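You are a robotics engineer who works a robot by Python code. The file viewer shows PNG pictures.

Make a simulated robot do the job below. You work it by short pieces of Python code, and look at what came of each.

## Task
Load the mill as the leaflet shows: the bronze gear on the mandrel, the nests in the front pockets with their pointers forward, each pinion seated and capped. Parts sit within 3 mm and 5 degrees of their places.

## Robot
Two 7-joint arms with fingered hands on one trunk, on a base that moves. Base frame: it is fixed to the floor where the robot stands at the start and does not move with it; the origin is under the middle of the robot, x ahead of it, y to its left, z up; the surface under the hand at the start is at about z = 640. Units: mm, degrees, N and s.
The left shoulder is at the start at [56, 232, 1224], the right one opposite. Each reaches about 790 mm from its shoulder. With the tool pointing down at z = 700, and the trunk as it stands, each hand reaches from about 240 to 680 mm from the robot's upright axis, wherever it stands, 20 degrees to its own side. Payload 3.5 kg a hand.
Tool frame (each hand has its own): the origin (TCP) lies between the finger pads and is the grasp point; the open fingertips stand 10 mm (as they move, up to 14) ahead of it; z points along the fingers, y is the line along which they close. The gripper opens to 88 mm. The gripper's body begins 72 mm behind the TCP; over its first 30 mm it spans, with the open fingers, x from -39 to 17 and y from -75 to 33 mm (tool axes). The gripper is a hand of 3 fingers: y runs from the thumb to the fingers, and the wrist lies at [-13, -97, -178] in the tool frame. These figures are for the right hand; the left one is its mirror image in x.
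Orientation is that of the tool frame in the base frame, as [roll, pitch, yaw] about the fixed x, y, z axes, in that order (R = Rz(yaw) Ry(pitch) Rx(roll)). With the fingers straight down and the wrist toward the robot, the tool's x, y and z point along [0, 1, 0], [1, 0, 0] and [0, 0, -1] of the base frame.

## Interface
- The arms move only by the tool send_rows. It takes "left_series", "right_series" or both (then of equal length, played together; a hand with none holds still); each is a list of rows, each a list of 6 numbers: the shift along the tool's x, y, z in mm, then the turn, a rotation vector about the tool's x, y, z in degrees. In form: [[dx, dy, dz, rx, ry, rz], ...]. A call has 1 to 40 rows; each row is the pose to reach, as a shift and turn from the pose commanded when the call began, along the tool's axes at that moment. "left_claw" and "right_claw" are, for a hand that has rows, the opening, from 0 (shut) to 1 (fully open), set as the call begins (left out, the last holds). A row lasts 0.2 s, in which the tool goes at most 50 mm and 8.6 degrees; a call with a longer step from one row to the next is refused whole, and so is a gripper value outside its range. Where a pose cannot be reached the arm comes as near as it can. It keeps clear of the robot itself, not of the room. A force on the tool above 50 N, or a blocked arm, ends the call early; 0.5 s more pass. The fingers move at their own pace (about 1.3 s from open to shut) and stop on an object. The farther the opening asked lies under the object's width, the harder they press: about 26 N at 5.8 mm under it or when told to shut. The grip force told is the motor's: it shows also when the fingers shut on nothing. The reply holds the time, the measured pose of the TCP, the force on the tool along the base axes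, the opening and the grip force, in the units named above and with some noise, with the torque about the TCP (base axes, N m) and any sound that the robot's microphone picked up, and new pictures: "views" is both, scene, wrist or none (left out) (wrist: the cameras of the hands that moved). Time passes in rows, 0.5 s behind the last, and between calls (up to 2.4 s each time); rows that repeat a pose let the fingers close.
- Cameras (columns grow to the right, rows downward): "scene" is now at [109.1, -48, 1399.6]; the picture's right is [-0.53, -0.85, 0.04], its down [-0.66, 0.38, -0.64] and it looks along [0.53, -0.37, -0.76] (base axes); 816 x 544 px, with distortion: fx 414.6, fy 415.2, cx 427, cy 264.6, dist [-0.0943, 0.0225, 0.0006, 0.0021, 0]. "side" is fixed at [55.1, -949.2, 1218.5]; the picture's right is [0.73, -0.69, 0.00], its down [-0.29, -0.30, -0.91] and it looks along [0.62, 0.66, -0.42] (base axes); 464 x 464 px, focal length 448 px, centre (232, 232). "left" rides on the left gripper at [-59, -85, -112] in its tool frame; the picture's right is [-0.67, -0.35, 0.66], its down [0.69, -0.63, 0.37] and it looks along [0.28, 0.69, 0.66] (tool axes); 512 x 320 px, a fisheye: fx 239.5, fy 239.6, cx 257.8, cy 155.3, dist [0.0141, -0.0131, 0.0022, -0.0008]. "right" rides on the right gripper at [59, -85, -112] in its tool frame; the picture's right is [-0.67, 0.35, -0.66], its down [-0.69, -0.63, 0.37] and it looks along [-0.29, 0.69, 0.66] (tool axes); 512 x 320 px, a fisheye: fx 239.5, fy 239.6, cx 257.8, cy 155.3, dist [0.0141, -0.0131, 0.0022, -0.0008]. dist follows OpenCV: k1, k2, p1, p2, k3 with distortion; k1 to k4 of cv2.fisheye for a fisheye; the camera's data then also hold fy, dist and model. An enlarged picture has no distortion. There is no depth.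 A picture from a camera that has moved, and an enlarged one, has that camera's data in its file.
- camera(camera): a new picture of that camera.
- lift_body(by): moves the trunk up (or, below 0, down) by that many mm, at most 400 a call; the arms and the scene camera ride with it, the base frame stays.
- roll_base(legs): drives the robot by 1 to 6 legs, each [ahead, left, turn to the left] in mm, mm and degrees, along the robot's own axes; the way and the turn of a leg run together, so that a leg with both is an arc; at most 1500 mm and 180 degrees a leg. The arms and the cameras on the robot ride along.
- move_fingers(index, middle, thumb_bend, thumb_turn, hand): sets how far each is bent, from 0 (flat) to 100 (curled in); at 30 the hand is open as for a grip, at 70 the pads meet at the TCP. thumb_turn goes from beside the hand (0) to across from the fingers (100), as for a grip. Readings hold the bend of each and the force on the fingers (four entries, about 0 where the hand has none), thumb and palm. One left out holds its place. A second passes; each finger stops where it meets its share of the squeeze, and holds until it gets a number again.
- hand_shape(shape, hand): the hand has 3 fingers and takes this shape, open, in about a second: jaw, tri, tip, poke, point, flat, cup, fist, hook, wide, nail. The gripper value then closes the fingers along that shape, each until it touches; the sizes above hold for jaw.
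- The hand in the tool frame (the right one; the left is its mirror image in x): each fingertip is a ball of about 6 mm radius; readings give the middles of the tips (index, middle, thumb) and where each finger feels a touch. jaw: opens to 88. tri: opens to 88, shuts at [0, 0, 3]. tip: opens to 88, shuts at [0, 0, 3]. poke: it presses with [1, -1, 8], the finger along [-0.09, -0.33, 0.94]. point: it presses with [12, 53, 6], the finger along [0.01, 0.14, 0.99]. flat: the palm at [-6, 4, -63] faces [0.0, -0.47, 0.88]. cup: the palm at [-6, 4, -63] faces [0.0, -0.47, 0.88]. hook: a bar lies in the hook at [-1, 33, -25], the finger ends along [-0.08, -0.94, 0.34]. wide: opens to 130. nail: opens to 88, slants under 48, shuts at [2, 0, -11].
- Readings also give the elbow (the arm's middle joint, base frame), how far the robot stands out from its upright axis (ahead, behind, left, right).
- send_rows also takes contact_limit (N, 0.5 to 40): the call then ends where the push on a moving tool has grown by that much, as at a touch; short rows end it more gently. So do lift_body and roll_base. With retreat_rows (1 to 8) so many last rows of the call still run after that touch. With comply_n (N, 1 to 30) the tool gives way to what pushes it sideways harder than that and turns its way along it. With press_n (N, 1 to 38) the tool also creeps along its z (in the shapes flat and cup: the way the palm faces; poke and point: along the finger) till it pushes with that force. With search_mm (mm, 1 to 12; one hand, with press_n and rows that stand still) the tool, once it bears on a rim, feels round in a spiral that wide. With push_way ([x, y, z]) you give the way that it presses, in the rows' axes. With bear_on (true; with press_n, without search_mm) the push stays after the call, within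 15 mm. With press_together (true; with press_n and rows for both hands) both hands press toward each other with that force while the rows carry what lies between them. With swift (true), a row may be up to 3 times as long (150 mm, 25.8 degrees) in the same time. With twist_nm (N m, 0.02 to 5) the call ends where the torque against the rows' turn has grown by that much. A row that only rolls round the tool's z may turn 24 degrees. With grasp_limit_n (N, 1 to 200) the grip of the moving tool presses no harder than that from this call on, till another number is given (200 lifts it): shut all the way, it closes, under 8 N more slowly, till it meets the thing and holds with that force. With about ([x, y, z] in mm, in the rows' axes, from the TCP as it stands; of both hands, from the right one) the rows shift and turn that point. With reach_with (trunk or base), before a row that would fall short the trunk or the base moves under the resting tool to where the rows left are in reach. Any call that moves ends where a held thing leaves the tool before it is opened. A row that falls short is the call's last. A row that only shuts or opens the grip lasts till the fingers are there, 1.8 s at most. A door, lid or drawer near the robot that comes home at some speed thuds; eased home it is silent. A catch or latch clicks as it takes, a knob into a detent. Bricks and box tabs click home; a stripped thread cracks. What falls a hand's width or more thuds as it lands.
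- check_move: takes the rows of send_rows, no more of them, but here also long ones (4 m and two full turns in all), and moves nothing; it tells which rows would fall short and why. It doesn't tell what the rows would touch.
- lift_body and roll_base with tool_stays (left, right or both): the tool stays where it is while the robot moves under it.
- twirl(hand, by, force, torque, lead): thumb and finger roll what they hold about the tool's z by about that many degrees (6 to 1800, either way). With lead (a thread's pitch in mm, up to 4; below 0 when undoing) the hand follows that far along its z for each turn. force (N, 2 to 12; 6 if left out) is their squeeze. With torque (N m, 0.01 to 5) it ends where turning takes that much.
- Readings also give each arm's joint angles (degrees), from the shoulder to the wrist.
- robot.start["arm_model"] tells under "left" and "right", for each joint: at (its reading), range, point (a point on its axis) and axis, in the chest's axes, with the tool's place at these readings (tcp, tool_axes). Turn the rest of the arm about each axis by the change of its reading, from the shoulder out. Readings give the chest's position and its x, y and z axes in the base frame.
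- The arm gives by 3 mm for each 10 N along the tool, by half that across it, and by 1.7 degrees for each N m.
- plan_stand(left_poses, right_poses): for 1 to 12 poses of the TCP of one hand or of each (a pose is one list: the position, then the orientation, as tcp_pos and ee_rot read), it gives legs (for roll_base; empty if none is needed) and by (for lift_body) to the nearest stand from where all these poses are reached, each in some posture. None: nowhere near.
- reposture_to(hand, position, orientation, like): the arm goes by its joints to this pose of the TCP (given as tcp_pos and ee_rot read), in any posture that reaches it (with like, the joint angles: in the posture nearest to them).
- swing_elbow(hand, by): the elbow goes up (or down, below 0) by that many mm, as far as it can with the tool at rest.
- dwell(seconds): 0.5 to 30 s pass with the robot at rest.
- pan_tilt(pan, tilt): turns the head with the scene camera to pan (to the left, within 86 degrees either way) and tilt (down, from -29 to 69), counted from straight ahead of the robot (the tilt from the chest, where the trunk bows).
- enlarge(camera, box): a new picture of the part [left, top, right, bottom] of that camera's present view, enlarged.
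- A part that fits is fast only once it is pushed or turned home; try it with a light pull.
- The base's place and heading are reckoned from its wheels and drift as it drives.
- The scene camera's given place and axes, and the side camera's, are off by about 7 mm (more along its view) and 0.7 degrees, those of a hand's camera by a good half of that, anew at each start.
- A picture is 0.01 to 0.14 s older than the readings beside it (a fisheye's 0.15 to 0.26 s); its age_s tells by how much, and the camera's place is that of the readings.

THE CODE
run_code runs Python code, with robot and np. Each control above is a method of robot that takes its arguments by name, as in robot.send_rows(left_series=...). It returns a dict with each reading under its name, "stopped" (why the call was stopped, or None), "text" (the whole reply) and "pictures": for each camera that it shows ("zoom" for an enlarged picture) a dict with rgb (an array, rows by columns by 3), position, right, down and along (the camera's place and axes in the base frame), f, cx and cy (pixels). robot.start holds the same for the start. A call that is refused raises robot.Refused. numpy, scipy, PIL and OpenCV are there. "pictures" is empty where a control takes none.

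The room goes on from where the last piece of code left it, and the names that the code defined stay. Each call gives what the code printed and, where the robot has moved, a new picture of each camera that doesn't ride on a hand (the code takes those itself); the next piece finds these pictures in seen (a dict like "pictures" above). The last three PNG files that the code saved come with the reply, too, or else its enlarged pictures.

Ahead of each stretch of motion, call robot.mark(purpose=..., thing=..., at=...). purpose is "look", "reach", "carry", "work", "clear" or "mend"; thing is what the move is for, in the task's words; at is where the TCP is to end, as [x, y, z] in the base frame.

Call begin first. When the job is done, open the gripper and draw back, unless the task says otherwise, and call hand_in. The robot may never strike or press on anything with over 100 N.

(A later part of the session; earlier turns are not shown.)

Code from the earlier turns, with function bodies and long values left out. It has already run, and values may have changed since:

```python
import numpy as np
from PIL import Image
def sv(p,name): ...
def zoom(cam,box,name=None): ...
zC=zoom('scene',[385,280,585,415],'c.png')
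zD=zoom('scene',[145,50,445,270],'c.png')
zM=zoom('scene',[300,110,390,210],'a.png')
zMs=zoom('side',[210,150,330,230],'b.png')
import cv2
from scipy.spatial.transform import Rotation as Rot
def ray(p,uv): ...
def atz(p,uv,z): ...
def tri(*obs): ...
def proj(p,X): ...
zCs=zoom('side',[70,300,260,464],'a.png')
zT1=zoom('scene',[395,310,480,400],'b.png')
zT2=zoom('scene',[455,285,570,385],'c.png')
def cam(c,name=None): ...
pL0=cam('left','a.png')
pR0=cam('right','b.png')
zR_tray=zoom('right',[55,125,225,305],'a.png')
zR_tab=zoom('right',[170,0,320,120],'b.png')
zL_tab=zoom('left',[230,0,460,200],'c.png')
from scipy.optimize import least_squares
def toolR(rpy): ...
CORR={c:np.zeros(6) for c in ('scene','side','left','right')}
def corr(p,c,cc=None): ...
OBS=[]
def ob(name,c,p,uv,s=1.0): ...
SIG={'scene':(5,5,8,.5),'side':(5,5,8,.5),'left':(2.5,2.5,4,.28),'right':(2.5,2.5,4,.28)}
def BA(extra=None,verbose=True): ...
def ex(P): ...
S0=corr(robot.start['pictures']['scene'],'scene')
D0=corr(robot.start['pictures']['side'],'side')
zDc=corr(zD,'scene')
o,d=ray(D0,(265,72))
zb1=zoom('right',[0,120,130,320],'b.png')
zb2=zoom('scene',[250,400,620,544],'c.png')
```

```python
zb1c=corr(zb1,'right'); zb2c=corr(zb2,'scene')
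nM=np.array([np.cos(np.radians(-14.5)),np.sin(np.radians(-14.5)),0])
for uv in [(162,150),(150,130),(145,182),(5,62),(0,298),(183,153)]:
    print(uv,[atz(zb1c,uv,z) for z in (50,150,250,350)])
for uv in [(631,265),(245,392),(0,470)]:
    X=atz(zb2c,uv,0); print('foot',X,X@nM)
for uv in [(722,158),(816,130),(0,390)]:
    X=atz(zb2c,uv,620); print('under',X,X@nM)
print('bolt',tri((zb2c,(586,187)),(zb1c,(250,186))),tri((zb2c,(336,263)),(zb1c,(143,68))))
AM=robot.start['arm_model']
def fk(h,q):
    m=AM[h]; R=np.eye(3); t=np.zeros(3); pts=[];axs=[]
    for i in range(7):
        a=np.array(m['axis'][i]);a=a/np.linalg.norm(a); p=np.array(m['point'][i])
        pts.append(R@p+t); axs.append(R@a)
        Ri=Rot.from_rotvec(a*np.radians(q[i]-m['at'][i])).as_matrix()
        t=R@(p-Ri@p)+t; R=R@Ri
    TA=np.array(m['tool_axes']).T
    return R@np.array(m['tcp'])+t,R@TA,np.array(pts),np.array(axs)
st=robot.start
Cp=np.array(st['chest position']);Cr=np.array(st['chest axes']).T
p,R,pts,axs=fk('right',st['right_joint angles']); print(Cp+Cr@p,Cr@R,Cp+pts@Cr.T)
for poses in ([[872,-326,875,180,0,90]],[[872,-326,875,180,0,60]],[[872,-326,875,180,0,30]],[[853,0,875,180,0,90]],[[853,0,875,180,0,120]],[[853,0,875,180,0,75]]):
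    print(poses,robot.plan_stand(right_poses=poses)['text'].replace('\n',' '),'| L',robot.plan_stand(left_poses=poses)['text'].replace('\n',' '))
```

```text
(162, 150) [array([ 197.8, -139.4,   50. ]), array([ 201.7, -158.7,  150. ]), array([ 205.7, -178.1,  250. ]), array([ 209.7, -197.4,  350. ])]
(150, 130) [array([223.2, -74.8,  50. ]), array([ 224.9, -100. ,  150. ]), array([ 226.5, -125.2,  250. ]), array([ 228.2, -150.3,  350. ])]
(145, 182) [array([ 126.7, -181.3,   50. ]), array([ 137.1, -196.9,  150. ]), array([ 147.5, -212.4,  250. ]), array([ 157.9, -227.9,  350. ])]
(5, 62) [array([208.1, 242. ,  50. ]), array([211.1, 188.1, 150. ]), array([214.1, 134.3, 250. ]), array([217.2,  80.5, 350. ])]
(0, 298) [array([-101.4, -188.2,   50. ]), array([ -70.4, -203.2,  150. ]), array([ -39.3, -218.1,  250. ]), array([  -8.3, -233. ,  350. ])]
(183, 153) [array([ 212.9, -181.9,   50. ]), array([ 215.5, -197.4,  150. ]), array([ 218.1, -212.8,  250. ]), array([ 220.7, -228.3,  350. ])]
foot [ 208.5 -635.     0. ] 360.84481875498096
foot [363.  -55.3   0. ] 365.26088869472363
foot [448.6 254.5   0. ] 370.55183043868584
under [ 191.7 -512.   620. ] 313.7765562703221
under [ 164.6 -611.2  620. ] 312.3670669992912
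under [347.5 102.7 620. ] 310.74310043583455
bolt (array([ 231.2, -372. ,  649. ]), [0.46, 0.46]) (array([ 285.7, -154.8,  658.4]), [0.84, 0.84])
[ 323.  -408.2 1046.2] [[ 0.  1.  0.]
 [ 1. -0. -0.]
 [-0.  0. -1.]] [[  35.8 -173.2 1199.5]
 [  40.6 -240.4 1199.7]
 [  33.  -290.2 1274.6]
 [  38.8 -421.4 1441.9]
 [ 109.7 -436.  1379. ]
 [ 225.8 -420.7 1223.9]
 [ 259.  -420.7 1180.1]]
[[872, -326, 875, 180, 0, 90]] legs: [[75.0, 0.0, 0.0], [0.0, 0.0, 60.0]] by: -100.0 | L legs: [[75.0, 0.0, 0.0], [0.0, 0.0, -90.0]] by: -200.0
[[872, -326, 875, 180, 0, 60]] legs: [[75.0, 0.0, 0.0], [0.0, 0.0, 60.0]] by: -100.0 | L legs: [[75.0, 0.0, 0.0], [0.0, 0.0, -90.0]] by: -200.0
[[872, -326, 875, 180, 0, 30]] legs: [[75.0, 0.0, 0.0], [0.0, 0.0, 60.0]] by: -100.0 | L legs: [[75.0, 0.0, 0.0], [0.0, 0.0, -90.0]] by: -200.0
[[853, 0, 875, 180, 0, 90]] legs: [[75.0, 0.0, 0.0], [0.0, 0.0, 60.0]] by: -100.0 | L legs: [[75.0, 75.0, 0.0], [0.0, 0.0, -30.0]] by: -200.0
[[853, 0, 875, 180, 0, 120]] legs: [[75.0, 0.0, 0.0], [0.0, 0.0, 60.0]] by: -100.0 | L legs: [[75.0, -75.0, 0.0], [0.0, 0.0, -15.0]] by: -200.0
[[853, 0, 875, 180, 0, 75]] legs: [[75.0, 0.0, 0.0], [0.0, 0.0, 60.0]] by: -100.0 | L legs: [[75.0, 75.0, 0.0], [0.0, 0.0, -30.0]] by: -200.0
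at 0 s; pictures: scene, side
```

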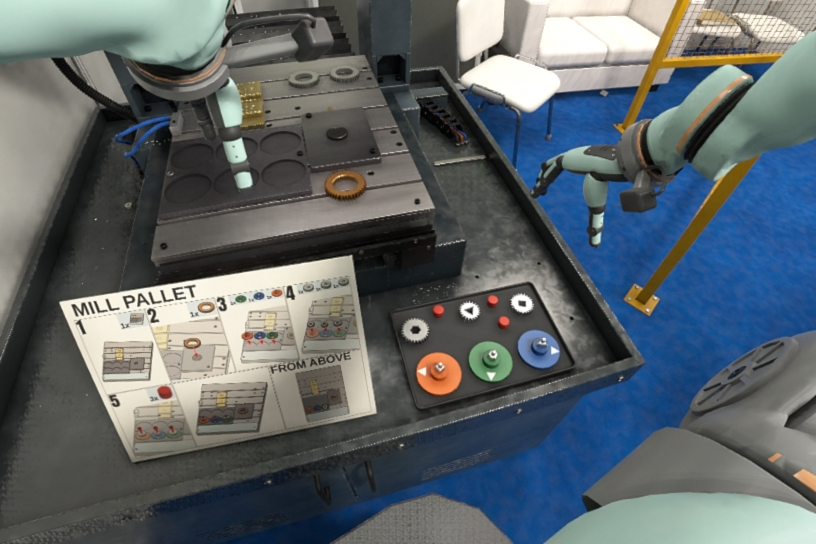

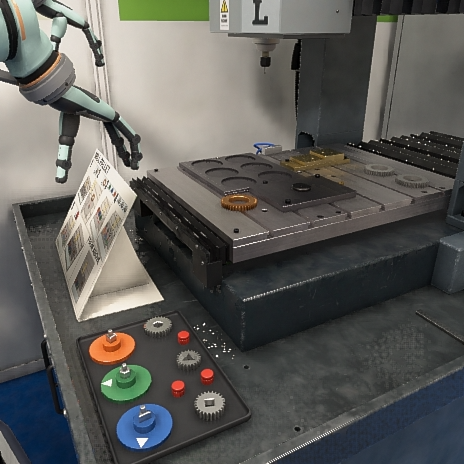

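```python
RAW0={'scene':robot.start['pictures']['scene'],'side':robot.start['pictures']['side'],'right':pR0,'left':pL0}
def zoom_at(c,X,rad,base=None,name=None,minhalf=None):
    base=base or cam(c)
    p=corr(base,c); X=np.array(X,float)
    pts=[X+rad*np.array(d) for d in [(1,0,0),(-1,0,0),(0,1,0),(0,-1,0),(.7,.7,0),(-.7,.7,0),(.7,-.7,0),(-.7,-.7,0),(0,0,.5),(0,0,-.5)]]
    uv=proj(p,pts); H,W=base['rgb'].shape[:2]
    lo=np.maximum(uv.min(0),0); hi=np.minimum(uv.max(0),[W,H])
    return zoom(c,[int(lo[0]),int(lo[1]),int(np.ceil(hi[0])),int(np.ceil(hi[1]))],name)
Z0={}
tg={'O':(367.5,-284.5,665),'G':(337.5,-385.5,665),'B':(309,-486,665),'hex':(468,-293,655),'tri':(450,-415,655),'sq':(409,-525,655),'gear':(719,-276,858),'mand':(872,-326,870),'pG':(807.5,-182,861),'pB':(830,-92,861),'pO':(853,-2,861),'c1':(484,-358,655),'c2':(448,-474,655),'c3':(393,-461,655)}
for n,X in tg.items():
    for c in ('scene','side','right','left'):
        uv=proj(corr(RAW0[c],c),X)[0]; H,W=RAW0[c]['rgb'].shape[:2]
        if 5<uv[0]<W-5 and 5<uv[1]<H-5:
            try: Z0[n,c]=zoom_at(c,X,52 if n in('O','G','B','gear','pG','pB','pO') else 34,RAW0[c])
            except Exception as e: print(n,c,e)
print({k:round(v['f']) for k,v in Z0.items()})
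def crop(p,c,X,rad,size=400,draw=None):
    pc=corr(p,c); X=np.array(X,float); uv=proj(pc,X)[0]
    depth=(X-pc['position'])@pc['along']; h=rad*pc['f']/depth
    s=size/(2*h)
    M=np.array([[s,0,size/2-s*uv[0]],[0,s,size/2-s*uv[1]]])
    im=cv2.warpAffine(np.ascontiguousarray(p['rgb']).astype(np.uint8),M,(size,size),flags=cv2.INTER_CUBIC)
    for cv_ in (draw or []):
        q=proj(pc,cv_)@M[:,:2].T+M[:,2]
        for a in q: cv2.circle(im,(int(round(a[0]*16)),int(round(a[1]*16))),12,(255,0,255),-1,cv2.LINE_AA,4)
    return im
def mont(ims,nc,name):
    h,w=ims[0].shape[:2]; nr=-(-len(ims)//nc); out=np.zeros((nr*h,nc*w,3),np.uint8)
    for i,im in enumerate(ims): out[i//nc*h:i//nc*h+h,i%nc*w:i%nc*w+w]=im
    Image.fromarray(out).save(name)
mont([crop(Z0[n,c],c,tg[n],52) for c in ('scene','side','right') for n in 'OGB'],3,'a.png')
mont([crop(Z0[n,c],c,tg[n],34) for c in ('scene','side','right') for n in ('hex','tri','sq')],3,'b.png')
```

```text
{('O', 'scene'): 4413, ('O', 'side'): 3849, ('O', 'right'): 1358, ('O', 'left'): 783, ('G', 'scene'): 4581, ('G', 'side'): 3464, ('G', 'right'): 1459, ('B', 'scene'): 4869, ('B', 'side'): 3102, ('B', 'right'): 1508, ('hex', 'scene'): 5648, ('hex', 'side'): 6114, ('hex', 'right'): 1910, ('hex', 'left'): 1811, ('tri', 'scene'): 5648, ('tri', 'side'): 5470, ('tri', 'right'): 1910, ('tri', 'left'): 1448, ('sq', 'scene'): 5648, ('sq', 'side'): 4949, ('sq', 'right'): 1910, ('gear', 'scene'): 5648, ('gear', 'side'): 4519, ('gear', 'right'): 1910, ('gear', 'left'): 1895, ('mand', 'scene'): 5648, ('mand', 'side'): 7168, ('mand', 'right'): 1910, ('mand', 'left'): 1910, ('pG', 'scene'): 5648, ('pG', 'side'): 4949, ('pG', 'right'): 1910, ('pG', 'left'): 1910, ('pB', 'scene'): 5648, ('pB', 'side'): 5330, ('pB', 'left'): 1910, ('pO', 'scene'):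 5387, ('pO', 'side'): 5618, ('pO', 'left'): 1910, ('c1', 'scene'): 5648, ('c1', 'side'): 5939, ('c1', 'right'): 1910, ('c1', 'left'): 1822, ('c2', 'scene'): 5648, ('c2', 'side'): 5330, ('c2', 'right'): 1910, ('c3', 'scene'): 5648, ('c3', 'side'): 5070, ('c3', 'right'): 1910}
at 0 s; pictures: a.png, b.png
```

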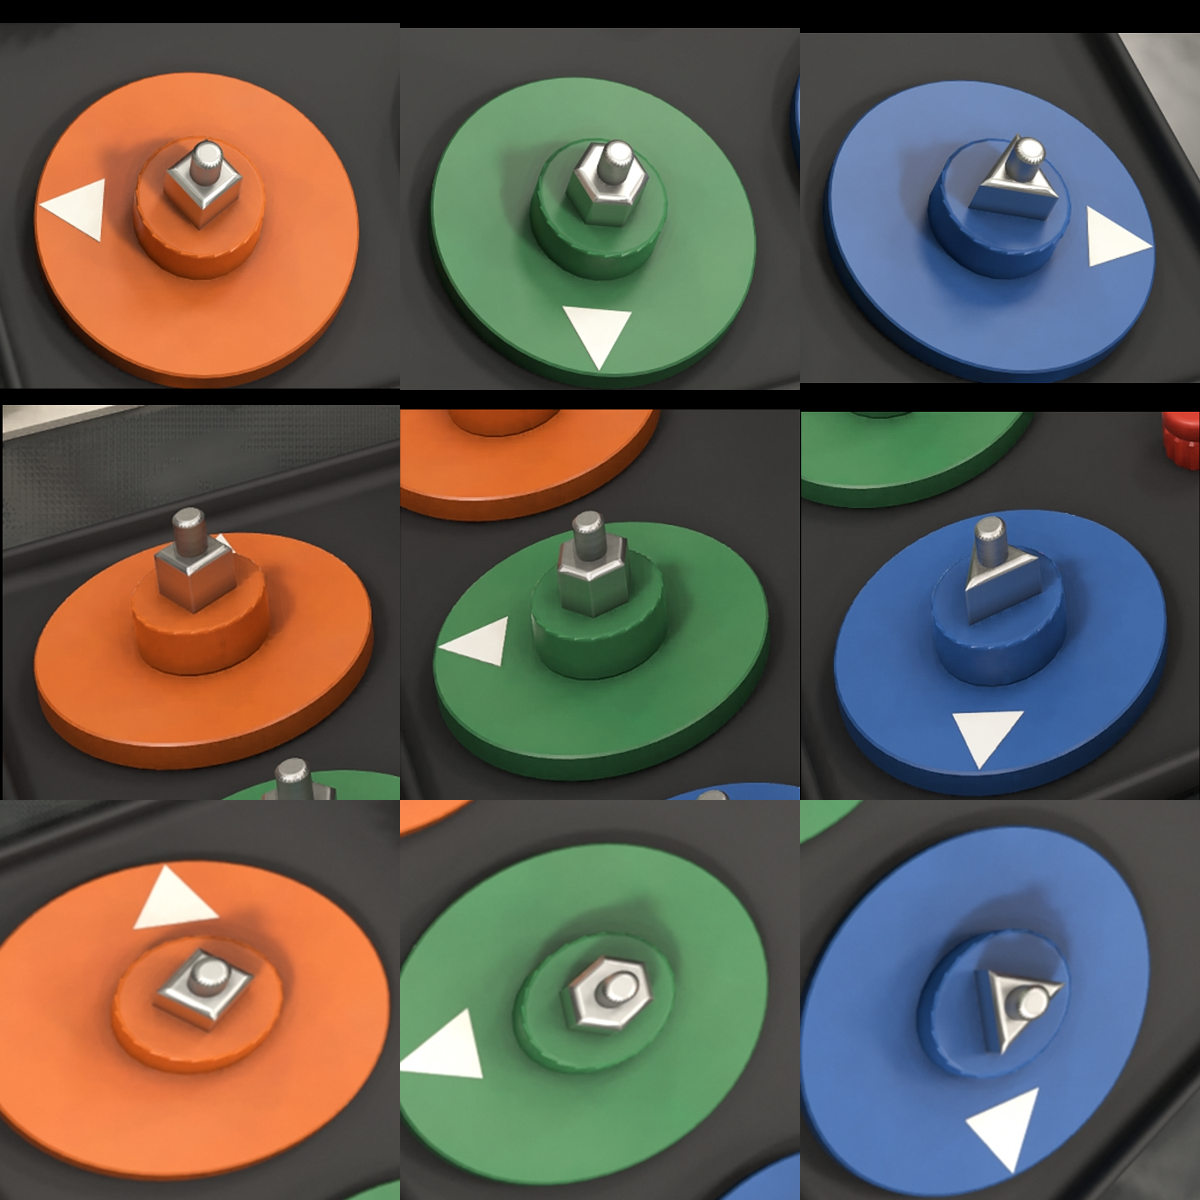

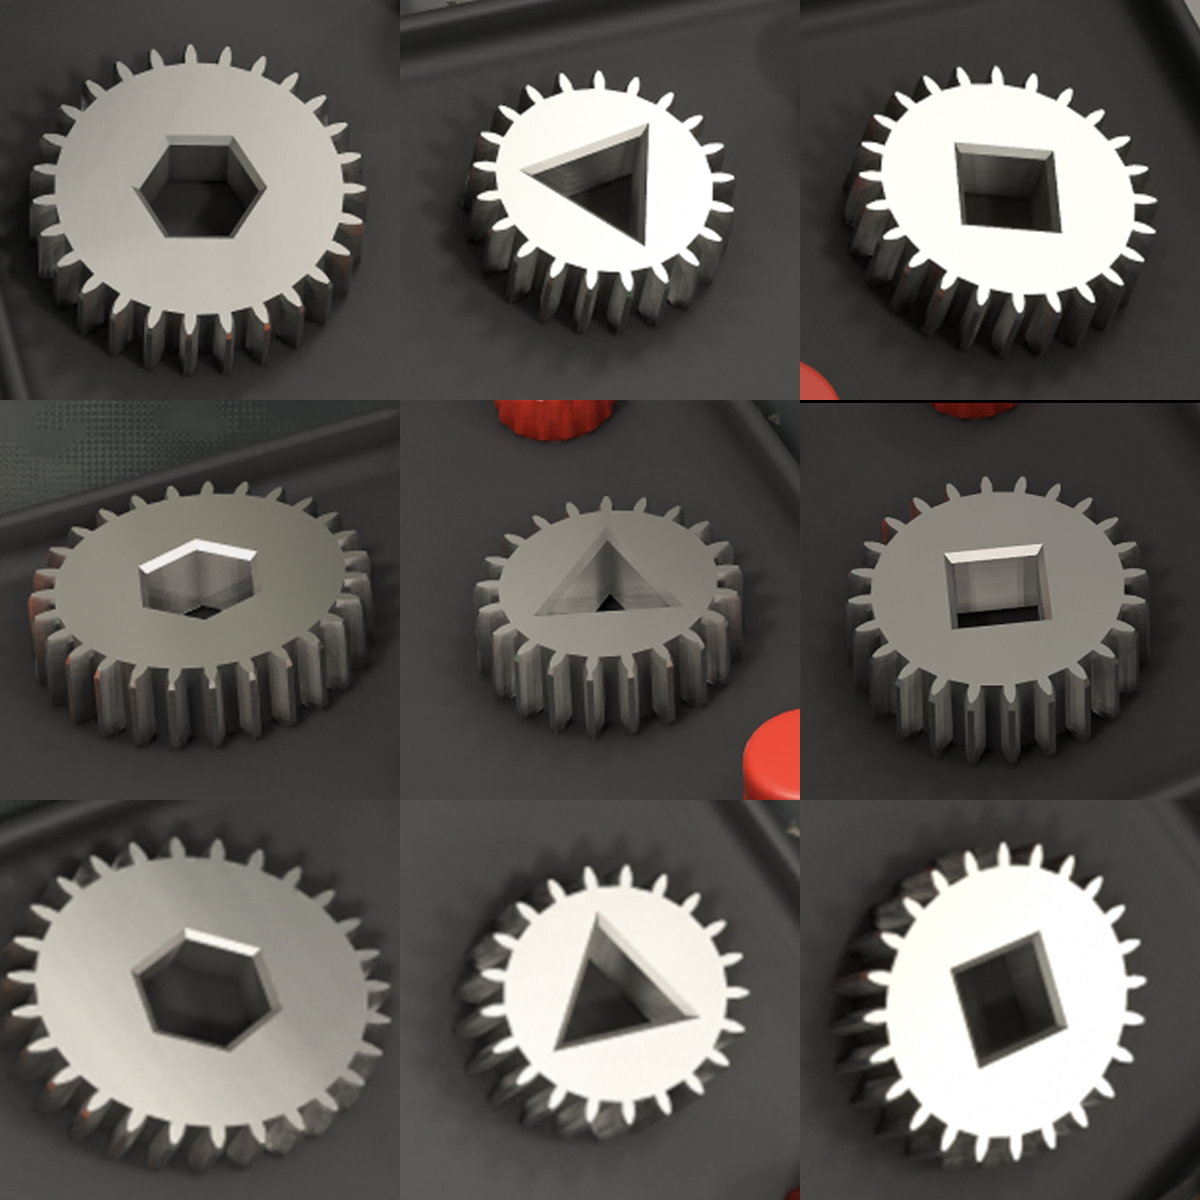

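```python
def uncrop(p,c,X,rad,uv,size=400,cc=None):
    pc=corr(p,c,cc); X=np.array(X,float); c0=proj(pc,X)[0]
    depth=(X-pc['position'])@pc['along']; h=rad*pc['f']/depth; s=size/(2*h)
    return (np.array(uv,float)%size-size/2)/s+c0, s
C0={k:v.copy() for k,v in CORR.items()}
def U(n,c,uv):
    return uncrop(Z0[n,c],c,tg[n],52 if n in 'OGB' else 34,uv,cc=C0[c])
pts={('O','scene'):dict(tip=(40,205),b1=(104,179),b2=(100,241),pin=(209,152)),
('G','scene'):dict(tip=(599,369),b1=(563,306),b2=(631,313),pin=(619,152)),
('B','scene'):dict(tip=(1151,245),b1=(1091,266),b2=(1087,207),pin=(1030,149),k1=(968,209),k2=(1049,220)),
('O','side'):dict(pin=(189,517)),
('G','side'):dict(tip=(439,647),b1=(507,617),b2=(501,666),pin=(589,520)),
('B','side'):dict(tip=(979,768),b1=(953,714),b2=(1023,712),pin=(991,526),k1=(970,624),k2=(1040,593)),
('O','right'):dict(tip=(165,865),b1=(218,916),b2=(134,928),pin=(211,970)),
('G','right'):dict(b1=(467,1009),b2=(482,1078),pin=(620,988)),
('B','right'):dict(tip=(1014,1172),b1=(966,1120),b2=(1038,1089),pin=(1031,1002))}
poly={('hex','scene'):[(167,135),(236,136),(267,187),(235,238),(164,237),(132,186)],
('hex','side'):[(196,539),(257,551),(203,619),(143,607),(138,567)],
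('hex','right'):[(185,927),(259,945),(283,1009),(231,1052),(155,1034),(131,972)],
('tri','scene'):[(649,123),(645,246),(520,172)],('tri','side'):[(606,526),(683,605),(534,616)],('tri','right'):[(597,911),(700,1018),(553,1052)],
('sq','scene'):[(954,142),(1054,151),(1062,233),(961,224)],('sq','side'):[(944,553),(1043,544),(1052,619),(952,629)],('sq','right'):[(1040,931),(1068,1027),(978,1069),(950,969)]}
OBS[:]=[o for o in OBS if not (o[0][:2] in('pi','pt') or o[0] in('trip',))]
for (n,c),d in pts.items():
    for k,uv in d.items():
        if (n,k)==('B','k1') or (n,k)==('B','k2'): continue
        u,s=U(n,c,uv); ob(n+k,c,Z0[n,c],u,1.5/s)
for n in ('hex','tri','sq'):
    ref=[atz(corr(Z0[n,'scene'],'scene'),U(n,'scene',uv)[0],660.5) for uv in poly[n,'scene']]
    for c in ('scene','side','right'):
        for uv in poly[n,c]:
            u,s=U(n,c,uv); X=atz(corr(Z0[n,c],c),u,660.5)
            j=int(np.argmin([np.linalg.norm(X-r) for r in ref])); ob(f'{n}{j}',c,Z0[n,c],u,1.5/s)
def ex(P):
    r=[]
    for grp in [('sFR','sBL'),('hole1','hole2','hole3'),('cap1','cap2','cap3'),('Opin','Gpin','Bpin'),[a+b for a in 'OGB' for b in ('tip','b1','b2')],[k for k in P if k[:-1] in('hex','tri','sq')]]:
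        z=np.array([P[a][2] for a in grp]); r+=list((z-z.mean())/0.15)
    return r
np.set_printoptions(precision=2,suppress=True,linewidth=160)
P=BA(ex)
```

```text
scene [ 1.93  8.31 13.79 -0.37  0.35 -0.33]
side [ 1.04 -0.56  2.21 -0.06  0.05 -0.1 ]
left [-1.76  1.91 -1.62 -0.03 -0.25  0.28]
right [ 2.76  0.16  2.47 -0.16  0.23 -0.03]
Bb1 [ 285.  -500.3  653.3] [2.8 2.6 5.1]
Bb2 [ 298.3 -511.8  653.3] [2.8 2.7 5.1]
Bpin [ 308.3 -486.7  690.5] [2.7 2.5 4.8]
Btip [ 281.2 -518.5  653.4] [2.8 2.7 5.1]
Gb1 [ 321.6 -364.   653.3] [2.7 2.2 5.1]
Gb2 [ 311.3 -378.3  653.3] [2.7 2.2 5.1]
Gpin [ 336.8 -385.8  690.5] [2.7 2.2 4.8]
Gtip [ 303.2 -361.5  653.3] [2.7 2.2 5.1]
Ob1 [ 389.1 -269.3  653.3] [2.9 2.3 5.1]
Ob2 [ 374.8 -259.2  653.3] [2.9 2.4 5.1]
Opin [ 367.3 -284.8  690.5] [2.8 2.3 4.8]
Otip [ 391.5 -251.   653.3] [2.9 2.4 5.1]
cap1 [ 484.  -358.7  660.8] [3.3 2.5 5.1]
cap2 [ 447.8 -474.3  660.8] [3.2 2.7 5.1]
cap3 [ 393.  -461.3  660.8] [2.9 2.6 5.1]
hex0 [ 479.9 -293.3  658. ] [3.3 2.4 5.1]
hex1 [ 473.8 -303.5  658. ] [3.2 2.3 5.1]
hex2 [ 462.3 -303.1  658. ] [3.2 2.3 5.1]
hex3 [ 456.7 -293.3  658. ] [3.1 2.3 5.1]
hex4 [ 462.6 -283.3  658. ] [3.2 2.4 5.1]
hex5 [ 474.2 -283.3  658. ] [3.2 2.4 5.1]
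hexp [ 468.4 -293.2  658. ] [3.2 2.4 5.1]
hole1 [ 733.3 -338.   850.3] [4.8 2.6 4. ]
hole2 [ 796.6 -440.3  850.3] [5.2 3.  4. ]
hole3 [ 844.3 -452.   850.3] [5.7 3.2 4. ]
mand [ 871.7 -326.7  872.5] [5.9 2.9 4. ]
sBL [ 972.9 -299.4  871.5] [6.8 3.1 4. ]
sFR [ 777.2 -365.8  871.5] [5.1 2.7 4. ]
sP [ 849.  -232.2  866. ] [5.8 2.9 4. ]
sT [ 611.4 -375.8  855.5] [3.8 2.5 3.8]
sq0 [ 420.4 -523.9  658. ] [3.  2.8 5.1]
sq1 [ 410.4 -537.5  658. ] [3.  2.9 5.1]
sq2 [ 396.7 -527.6  658. ] [2.9 2.8 5.1]
sq3 [ 406.7 -513.9  658. ] [2.9 2.7 5.1]
sqp [ 409.  -525.7  658. ] [3.  2.9 5.1]
tri0 [ 456.5 -429.9  658. ] [3.1 2.4 5.1]
tri1 [ 436.7 -414.6  658. ] [3.  2.4 5.1]
tri2 [ 459.7 -404.9  658. ] [3.1 2.4 5.1]
rms 0.4092449869722223 [('sqp', 'side', array([-0. ,  1.5])), ('hex0', 'right', array([0.5, 1.6]))]
at 0 s; pictures: none, as the robot has not moved
```

```python
def ortho(p,c,X,rad,size=400,grid=10,pc=None,circles=()):
    pc=pc or corr(p,c); X=np.array(X,float); s=2*rad/size
    j,i=np.meshgrid(np.arange(size),np.arange(size))
    W=np.stack([X[0]-(i-size/2)*s,X[1]-(j-size/2)*s,np.full(i.shape,X[2])],-1).reshape(-1,3)
    uv=proj(pc,W).reshape(size,size,2).astype(np.float32)
    im=cv2.remap(np.ascontiguousarray(p['rgb']).astype(np.uint8),uv[...,0],uv[...,1],cv2.INTER_CUBIC)
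    if grid:
        for a in np.arange(-(rad//grid)*grid,rad,grid):
            for b in np.arange(-(rad//grid)*grid,rad,grid):
                cv2.circle(im,(int(round(size/2+a/s)),int(round(size/2+b/s))),1,(0,255,255) if a or b else (255,0,255),-1)
    for r in circles:
        for t in np.radians(np.arange(0,360,6)):
            cv2.circle(im,(int(round(16*(size/2+r/s*np.cos(t)))),int(round(16*(size/2+r/s*np.sin(t))))),10,(255,0,255),-1,cv2.LINE_AA,4)
    return im
def ang(v): return np.degrees(np.arctan2(v[1],v[0]))
NEST={}
for n in 'OGB':
    c=P[n+'pin'].copy(); a1=ang(P[n+'tip']-c); b=P[n+'b2']-P[n+'b1']; a2=ang(P[n+'tip']-(P[n+'b1']+P[n+'b2'])/2)
    print(n,c,a1,a2,ang(b),np.linalg.norm((P[n+'tip']-c)[:2])); NEST[n]=(c[:2],a1)
PIN={}
for n,k in (('hex',6),('tri',3),('sq',4)):
    V=np.array([P[f'{n}{j}'] for j in range(k)]); c=V.mean(0)
    a=np.degrees(np.angle(np.sum(np.exp(1j*k*np.radians([ang(v-c) for v in V])))))/k
    print(n,c,'corner angle',a,'circumR',np.linalg.norm(V-c,axis=1)); PIN[n]=(c,a)
mont([ortho(Z0[n,c],c,[*NEST[n][0],653.3],50,circles=(43,)) for c in ('scene','side') for n in 'OGB']+[ortho(Z0[n,'scene'],'scene',PIN[n][0],33.33,circles=(20,25)) for n in PIN],3,'a.png')
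mont([crop(Z0[n,c],c,tg[n],r) for c in ('scene','side','right') for n,r in (('gear',48),('mand',30),('c3',18))],3,'b.png')
```

```text
O [ 367.34 -284.83  690.5 ] 54.493787904072846 54.27294460571053 144.75538584877057 41.53938510697424
G [ 336.85 -385.78  690.51] 144.12382397145086 143.86259225212345 -125.64238070230952 41.5109930501219
B [ 308.3  -486.68  690.5 ] -130.4252929061767 -130.04469977892495 -40.87804247148163 41.806692402725886
hex [ 468.26 -293.3   658.01] corner angle -0.7104116031638795 circumR [11.63 11.61 11.45 11.54 11.52 11.62]
tri [ 450.98 -416.5   658.  ] corner angle 52.6996396338754 circumR [14.51 14.41 14.48]
sq [ 408.56 -525.75  657.99] corner angle 8.990623767576164 circumR [11.95 11.93 11.97 11.98]
at 0 s; pictures: a.png, b.png
```

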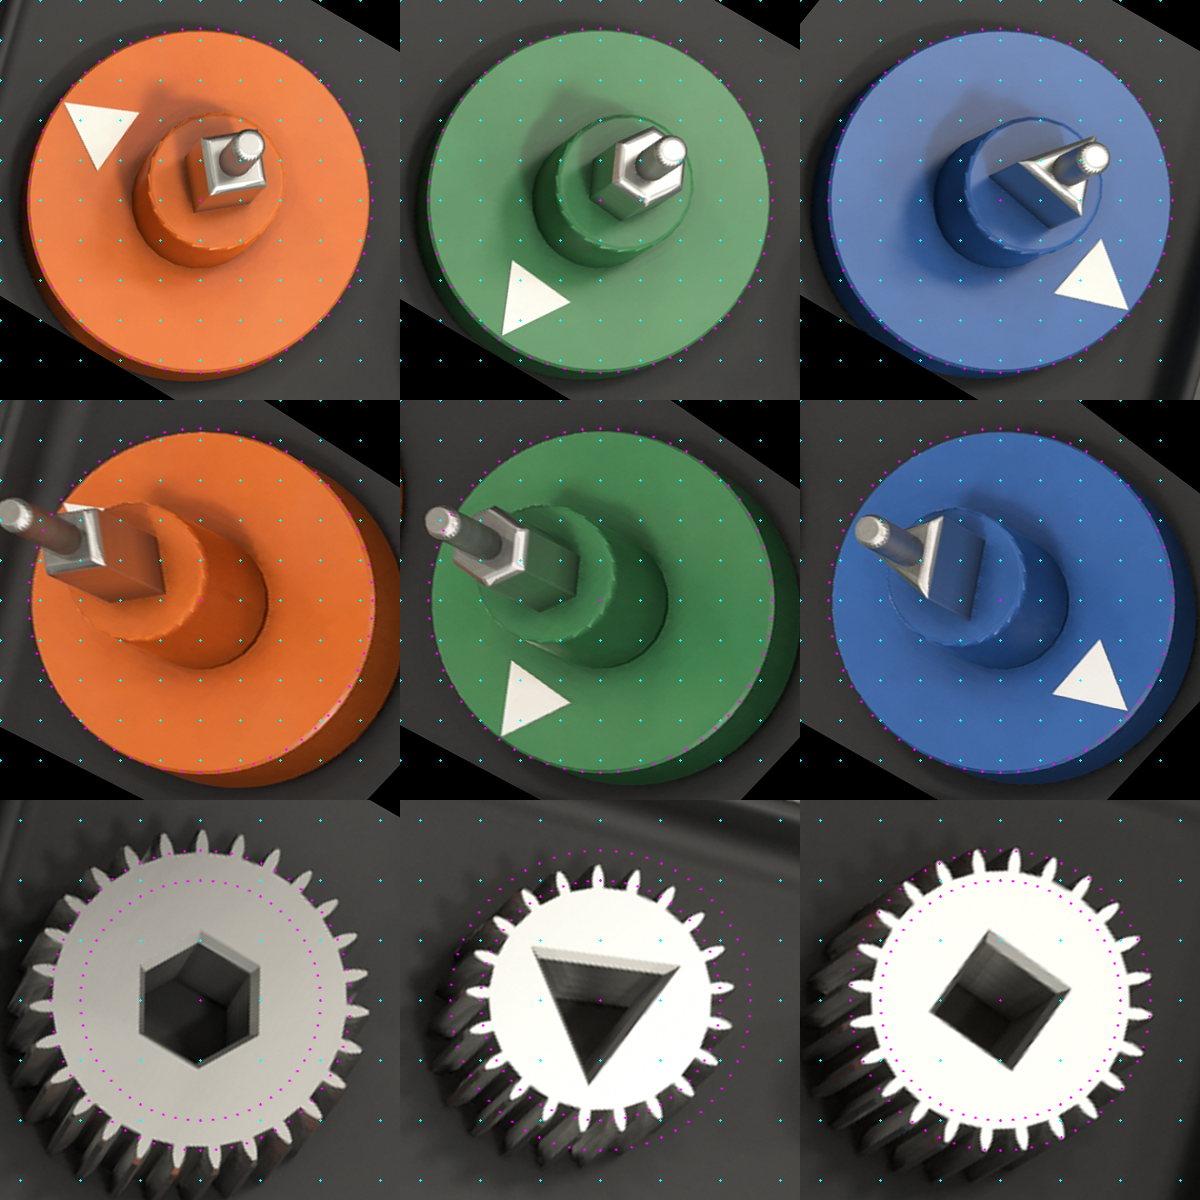

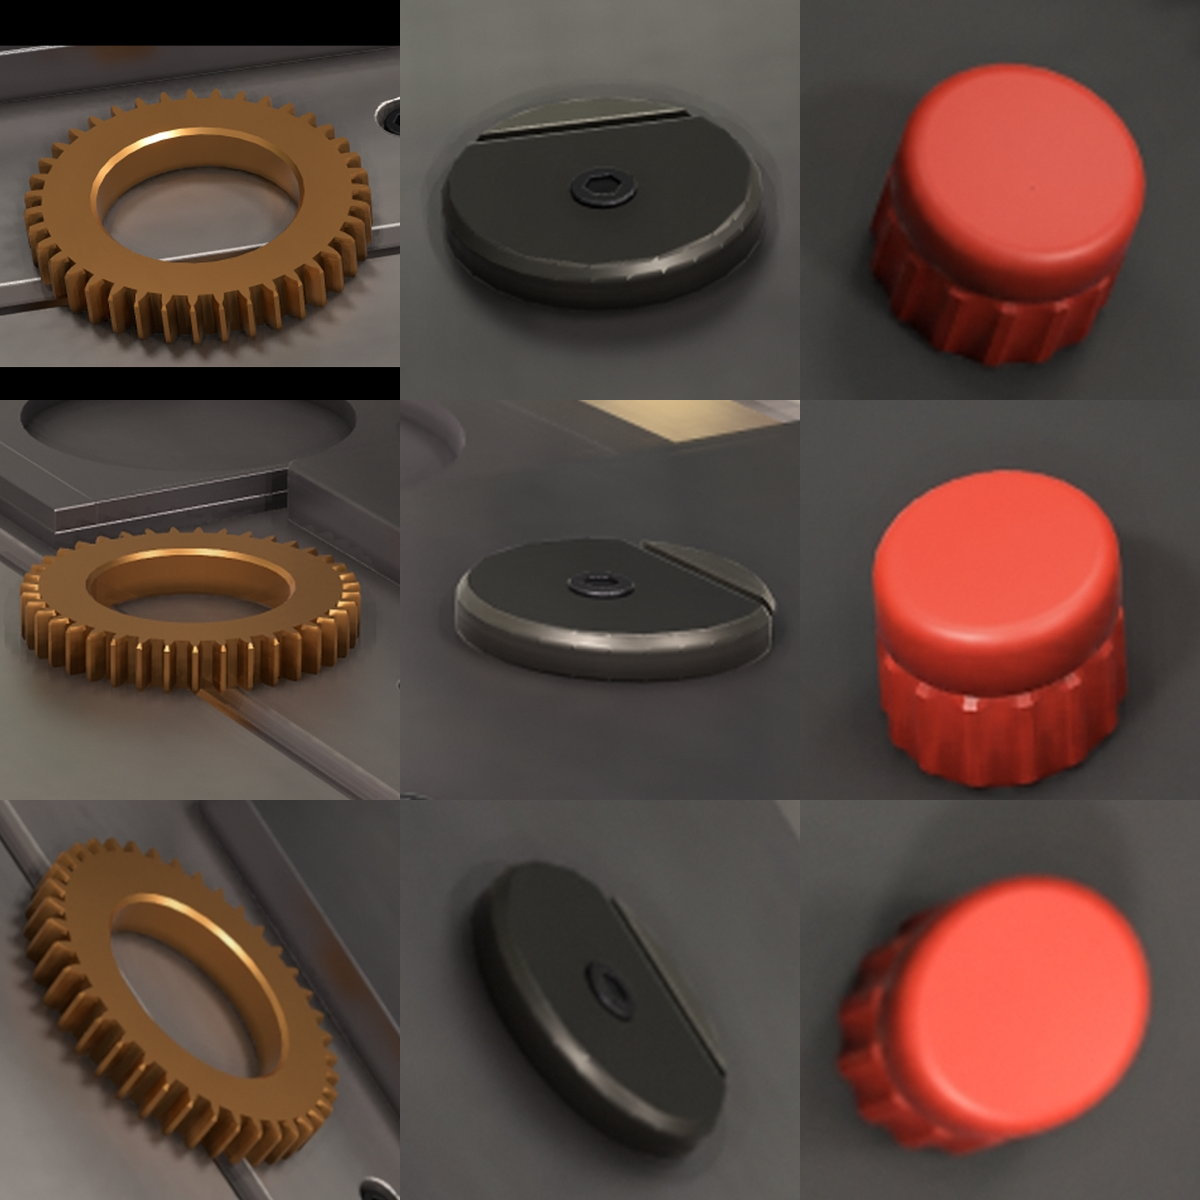

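```python
mont([ortho(Z0[n,c],c,[*NEST[n][0],z],20,grid=5,circles=(17,)) for c,z in (('scene',677.3),('side',666.3),('right',677.3)) for n in 'OGB'],3,'a.png')
ims=[]
for c in ('scene','side','right'):
    ims.append(ortho(Z0['gear',c],c,[719,-276,861.5],50,circles=(24,41)))
    ims.append(ortho(Z0['mand',c],c,[871.7,-326.7,871.5],33.33,circles=(23.5,)))
    ims.append(ortho(Z0['pG',c],c,[807.5,-182,861],50,circles=(44,)))
mont(ims,3,'b.png')
Image.fromarray(ortho(zD,'scene',[820,-190,858],260,size=1040,grid=50)).save('c.png')
```

```text
at 0 s; pictures: a.png, b.png, c.png
```

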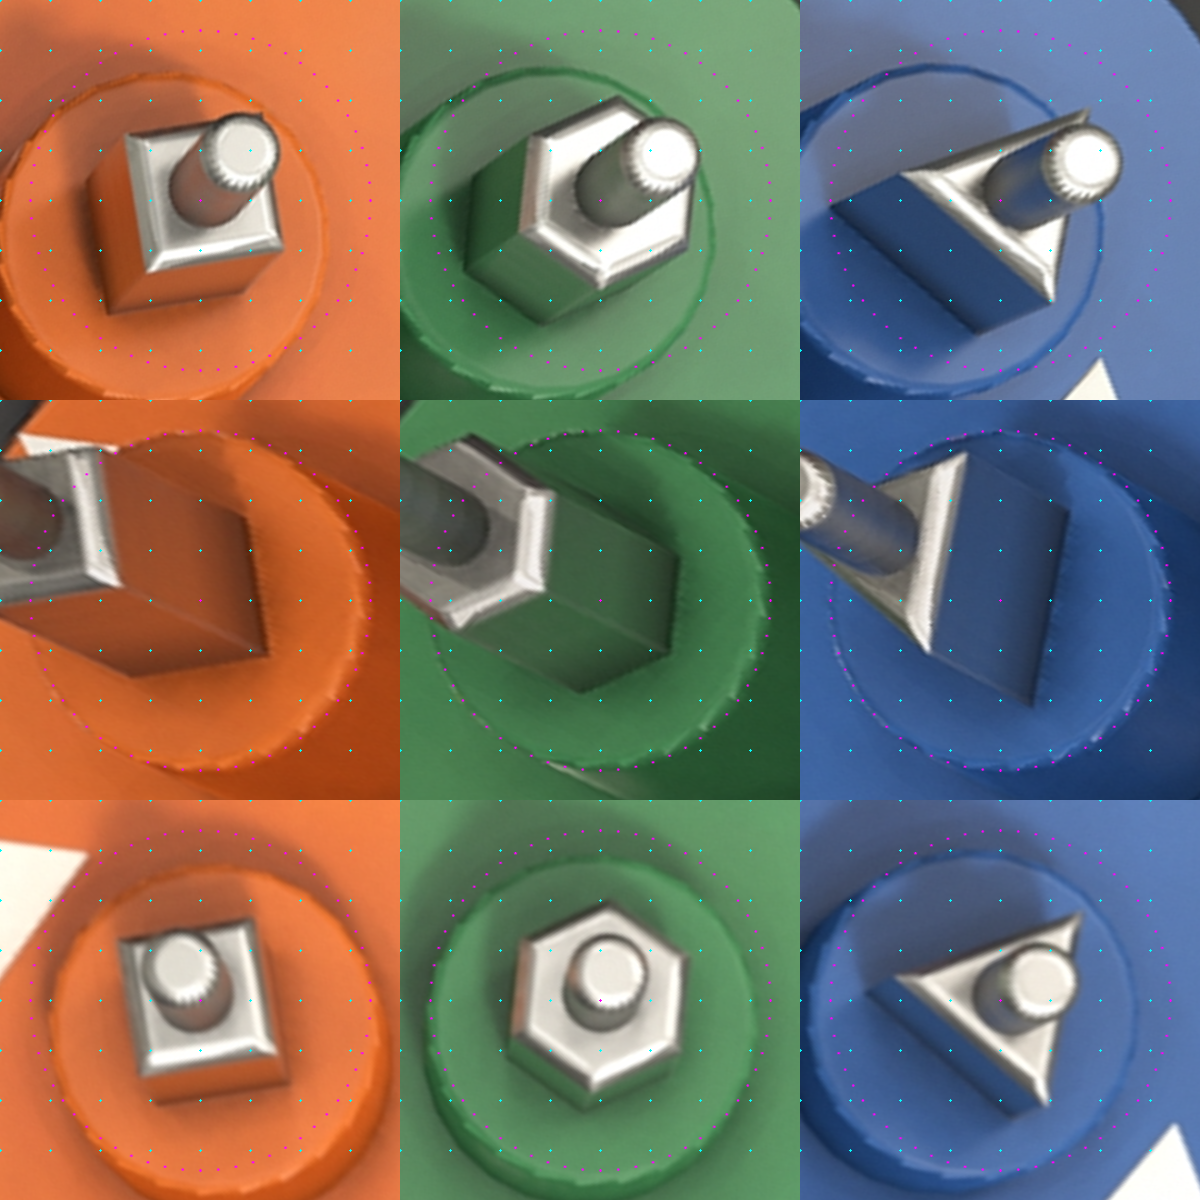

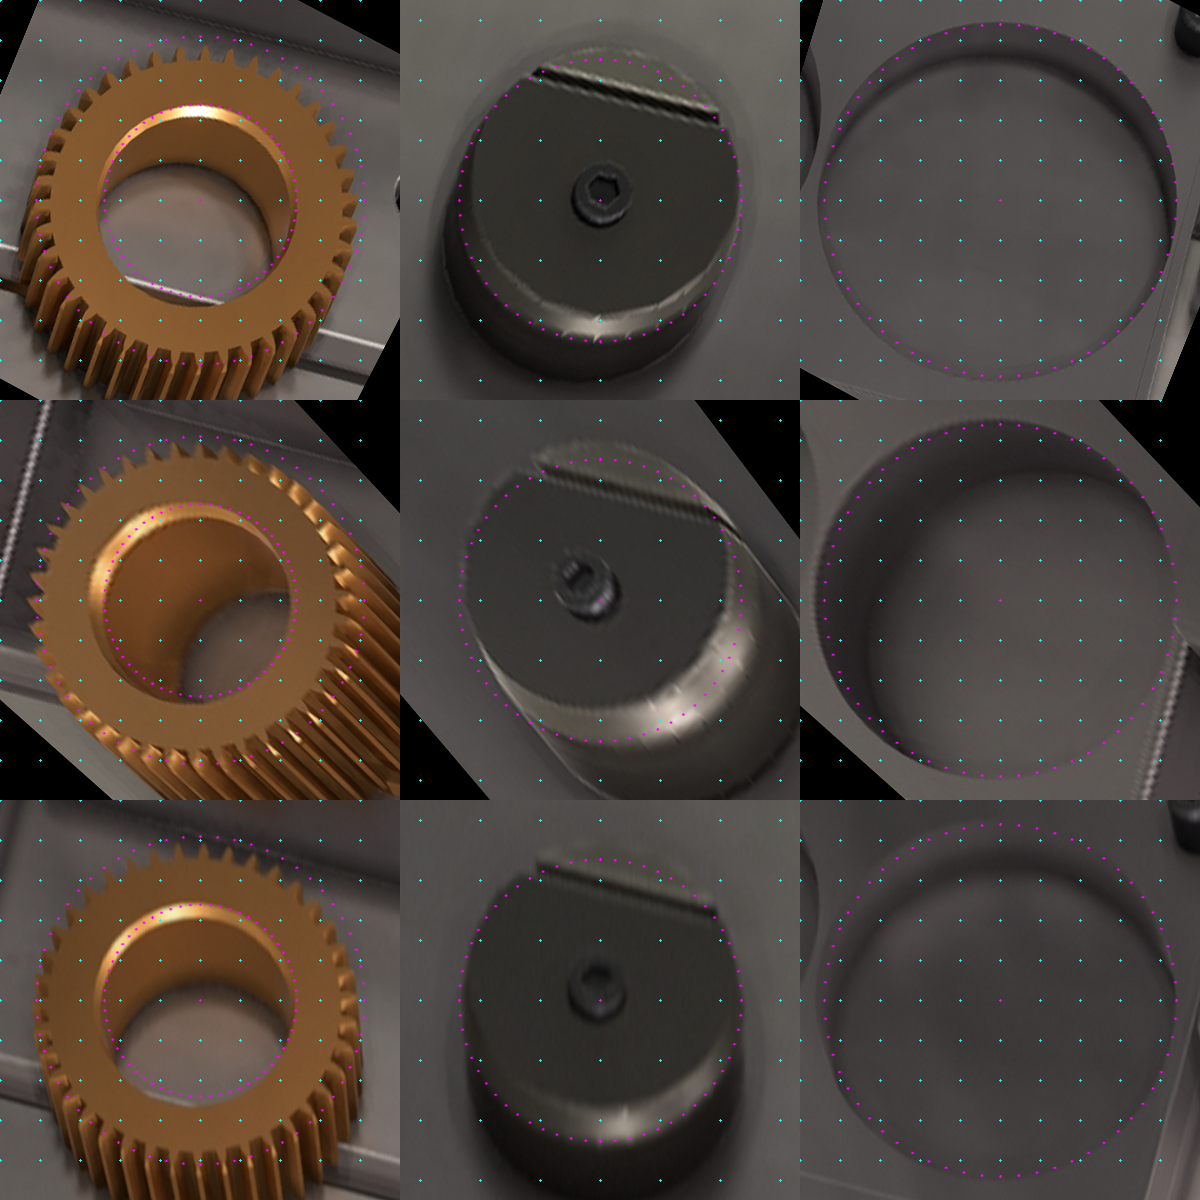

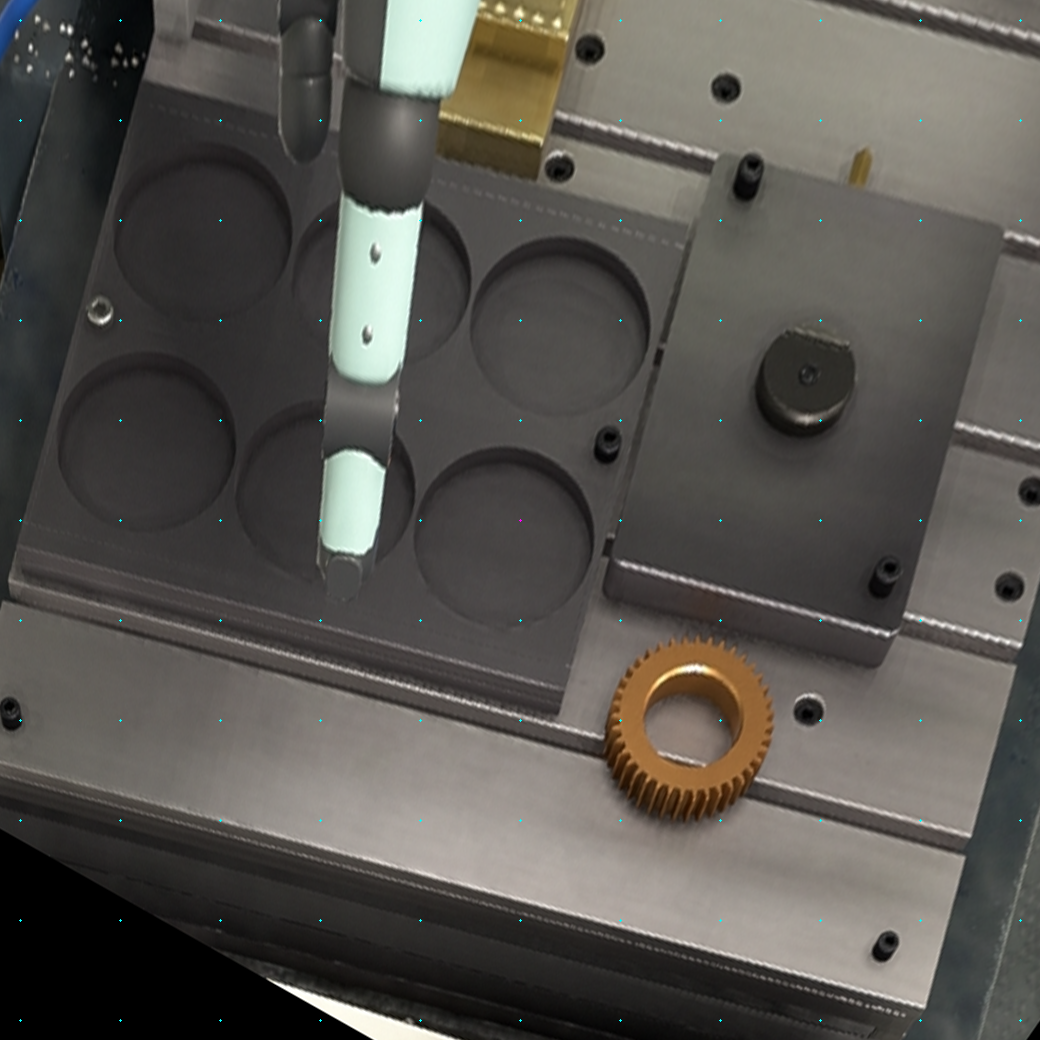

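```python
uM=np.array([-nM[1],nM[0],0])
def Rz(a): return Rot.from_euler('z',a,degrees=True).as_matrix()
def Rt(phi): return toolR([180,0,phi+90])
rng_=np.array(AM['right']['range'])
def ik(p,R,q0,h='right',w=0.002,it=80):
    q=np.array(q0,float); rg=np.array(AM[h]['range'])
    for _ in range(it):
        pp,RR,pts,axs=fk(h,q)
        e=np.concatenate([(p-pp)/200,Rot.from_matrix(R@RR.T).as_rotvec()])
        J=np.concatenate([np.cross(axs,pp-pts)/200,axs],1).T
        Ji=J.T@np.linalg.inv(J@J.T+1e-3*np.eye(6))
        dq=np.degrees(Ji@e)
        mid=rg.mean(1); half=(rg[:,1]-rg[:,0])/2
        g=-((q-mid)/half)**5*3
        dq+= (np.eye(7)-Ji@J)@g
        m=np.abs(dq).max()
        if m>12: dq*=12/m
        q=np.clip(q+dq,rg[:,0],rg[:,1])
        if np.linalg.norm(e)<2e-3 and _>5: break
    pp,RR,pts,axs=fk(h,q)
    return q,np.linalg.norm(p-pp),np.degrees(np.linalg.norm(Rot.from_matrix(R@RR.T).as_rotvec())),pts
def rows_from(p0,R0,poses):
    out=[]
    for p,R in poses:
        out.append([float(x) for x in np.concatenate([R0.T@(np.array(p)-p0),np.degrees(Rot.from_matrix(R0.T@R).as_rotvec())])])
    return out
p0=np.array(st['right_tcp_pos']);R0=toolR(st['right_ee_rot'])
def to_now(stand,p,phi):
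    x,y,h=stand
    return Rz(-h)@(np.array(p,float)-[x,y,0]),Rt(phi-h)
T=dict(gear=(716.5,-275,862),mand=(871.7,-326.7,876),O=(367,-285,668),G=(337,-386,668),B=(308,-487,668),pO=(853,-2,875),pB=(830,-92,875),pG=(807.5,-182,875),hex=(468,-293,659),tri=(451,-416,659),sq=(408,-526,659))
def stand(nb,ub,h): X=nb*nM+ub*uM; return (X[0],X[1],h)
for S in [stand(95,-100,72),stand(95,0,72),stand(65,-80,58)]:
    print('STAND',np.round(S))
    for n,X in T.items():
        s=''
        for phi in range(-150,91,30):
            p,R=to_now(S,X,phi)
            t=robot.check_move(right_series=rows_from(p0,R0,[(p+[0,0,80],R),(p,R)]))
            if n=='gear' and phi in(-150,0): print(t['text'],[k for k in t])
            s+=' %d:%s'%(phi,'x' if 'short' in t['text'] and 'no row' not in t['text'].lower() else 'ok')
        print(n,s)
    break
```

```text
STAND [  67. -121.   72.]
every row is in reach
right fingertips at the last pose, as now bent (base frame): [[12.0, -635.0, 862.0], [21.0, -624.0, 861.0], [89.0, -698.0, 863.0]] ['stopped', 'text', 'every row is in reach', 'right fingertips at the last pose, as now bent (base frame)', 'pictures']
right hand would fall short: row 1 (row 1: joint 2, 4 at its end (1 is at the shoulder); short by 248.0 mm and 46.0 degrees; another posture of the arm reaches the last pose; with reach_with the robot looks for a place from which the rows are in reach)
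right fingertips at the last pose, as now bent (base frame): [[72.0, -710.0, 862.0], [59.0, -715.0, 861.0], [36.0, -617.0, 863.0]] ['stopped', 'text', 'right hand would fall short', 'right fingertips at the last pose, as now bent (base frame)', 'pictures']
gear  -150:ok -120:ok -90:x -60:x -30:x 0:x 30:x 60:ok 90:ok
mand  -150:x -120:x -90:ok -60:ok -30:ok 0:ok 30:ok 60:x 90:x
O  -150:ok -120:ok -90:x -60:x -30:x 0:x 30:x 60:x 90:x
G  -150:ok -120:ok -90:x -60:x -30:x 0:x 30:x 60:x 90:x
B  -150:x -120:ok -90:x -60:x -30:x 0:x 30:x 60:x 90:x
pO  -150:x -120:x -90:x -60:ok -30:ok 0:ok 30:ok 60:x 90:ok
pB  -150:x -120:x -90:ok -60:ok -30:ok 0:ok 30:ok 60:ok 90:ok
pG  -150:x -120:ok -90:ok -60:ok -30:ok 0:ok 30:ok 60:ok 90:ok
hex  -150:ok -120:ok -90:x -60:x -30:x 0:x 30:x 60:x 90:x
tri  -150:ok -120:ok -90:x -60:x -30:x 0:x 30:x 60:x 90:x
sq  -150:ok -120:ok -90:x -60:x -30:x 0:x 30:x 60:x 90:x
at 0 s; pictures: scene, side
```

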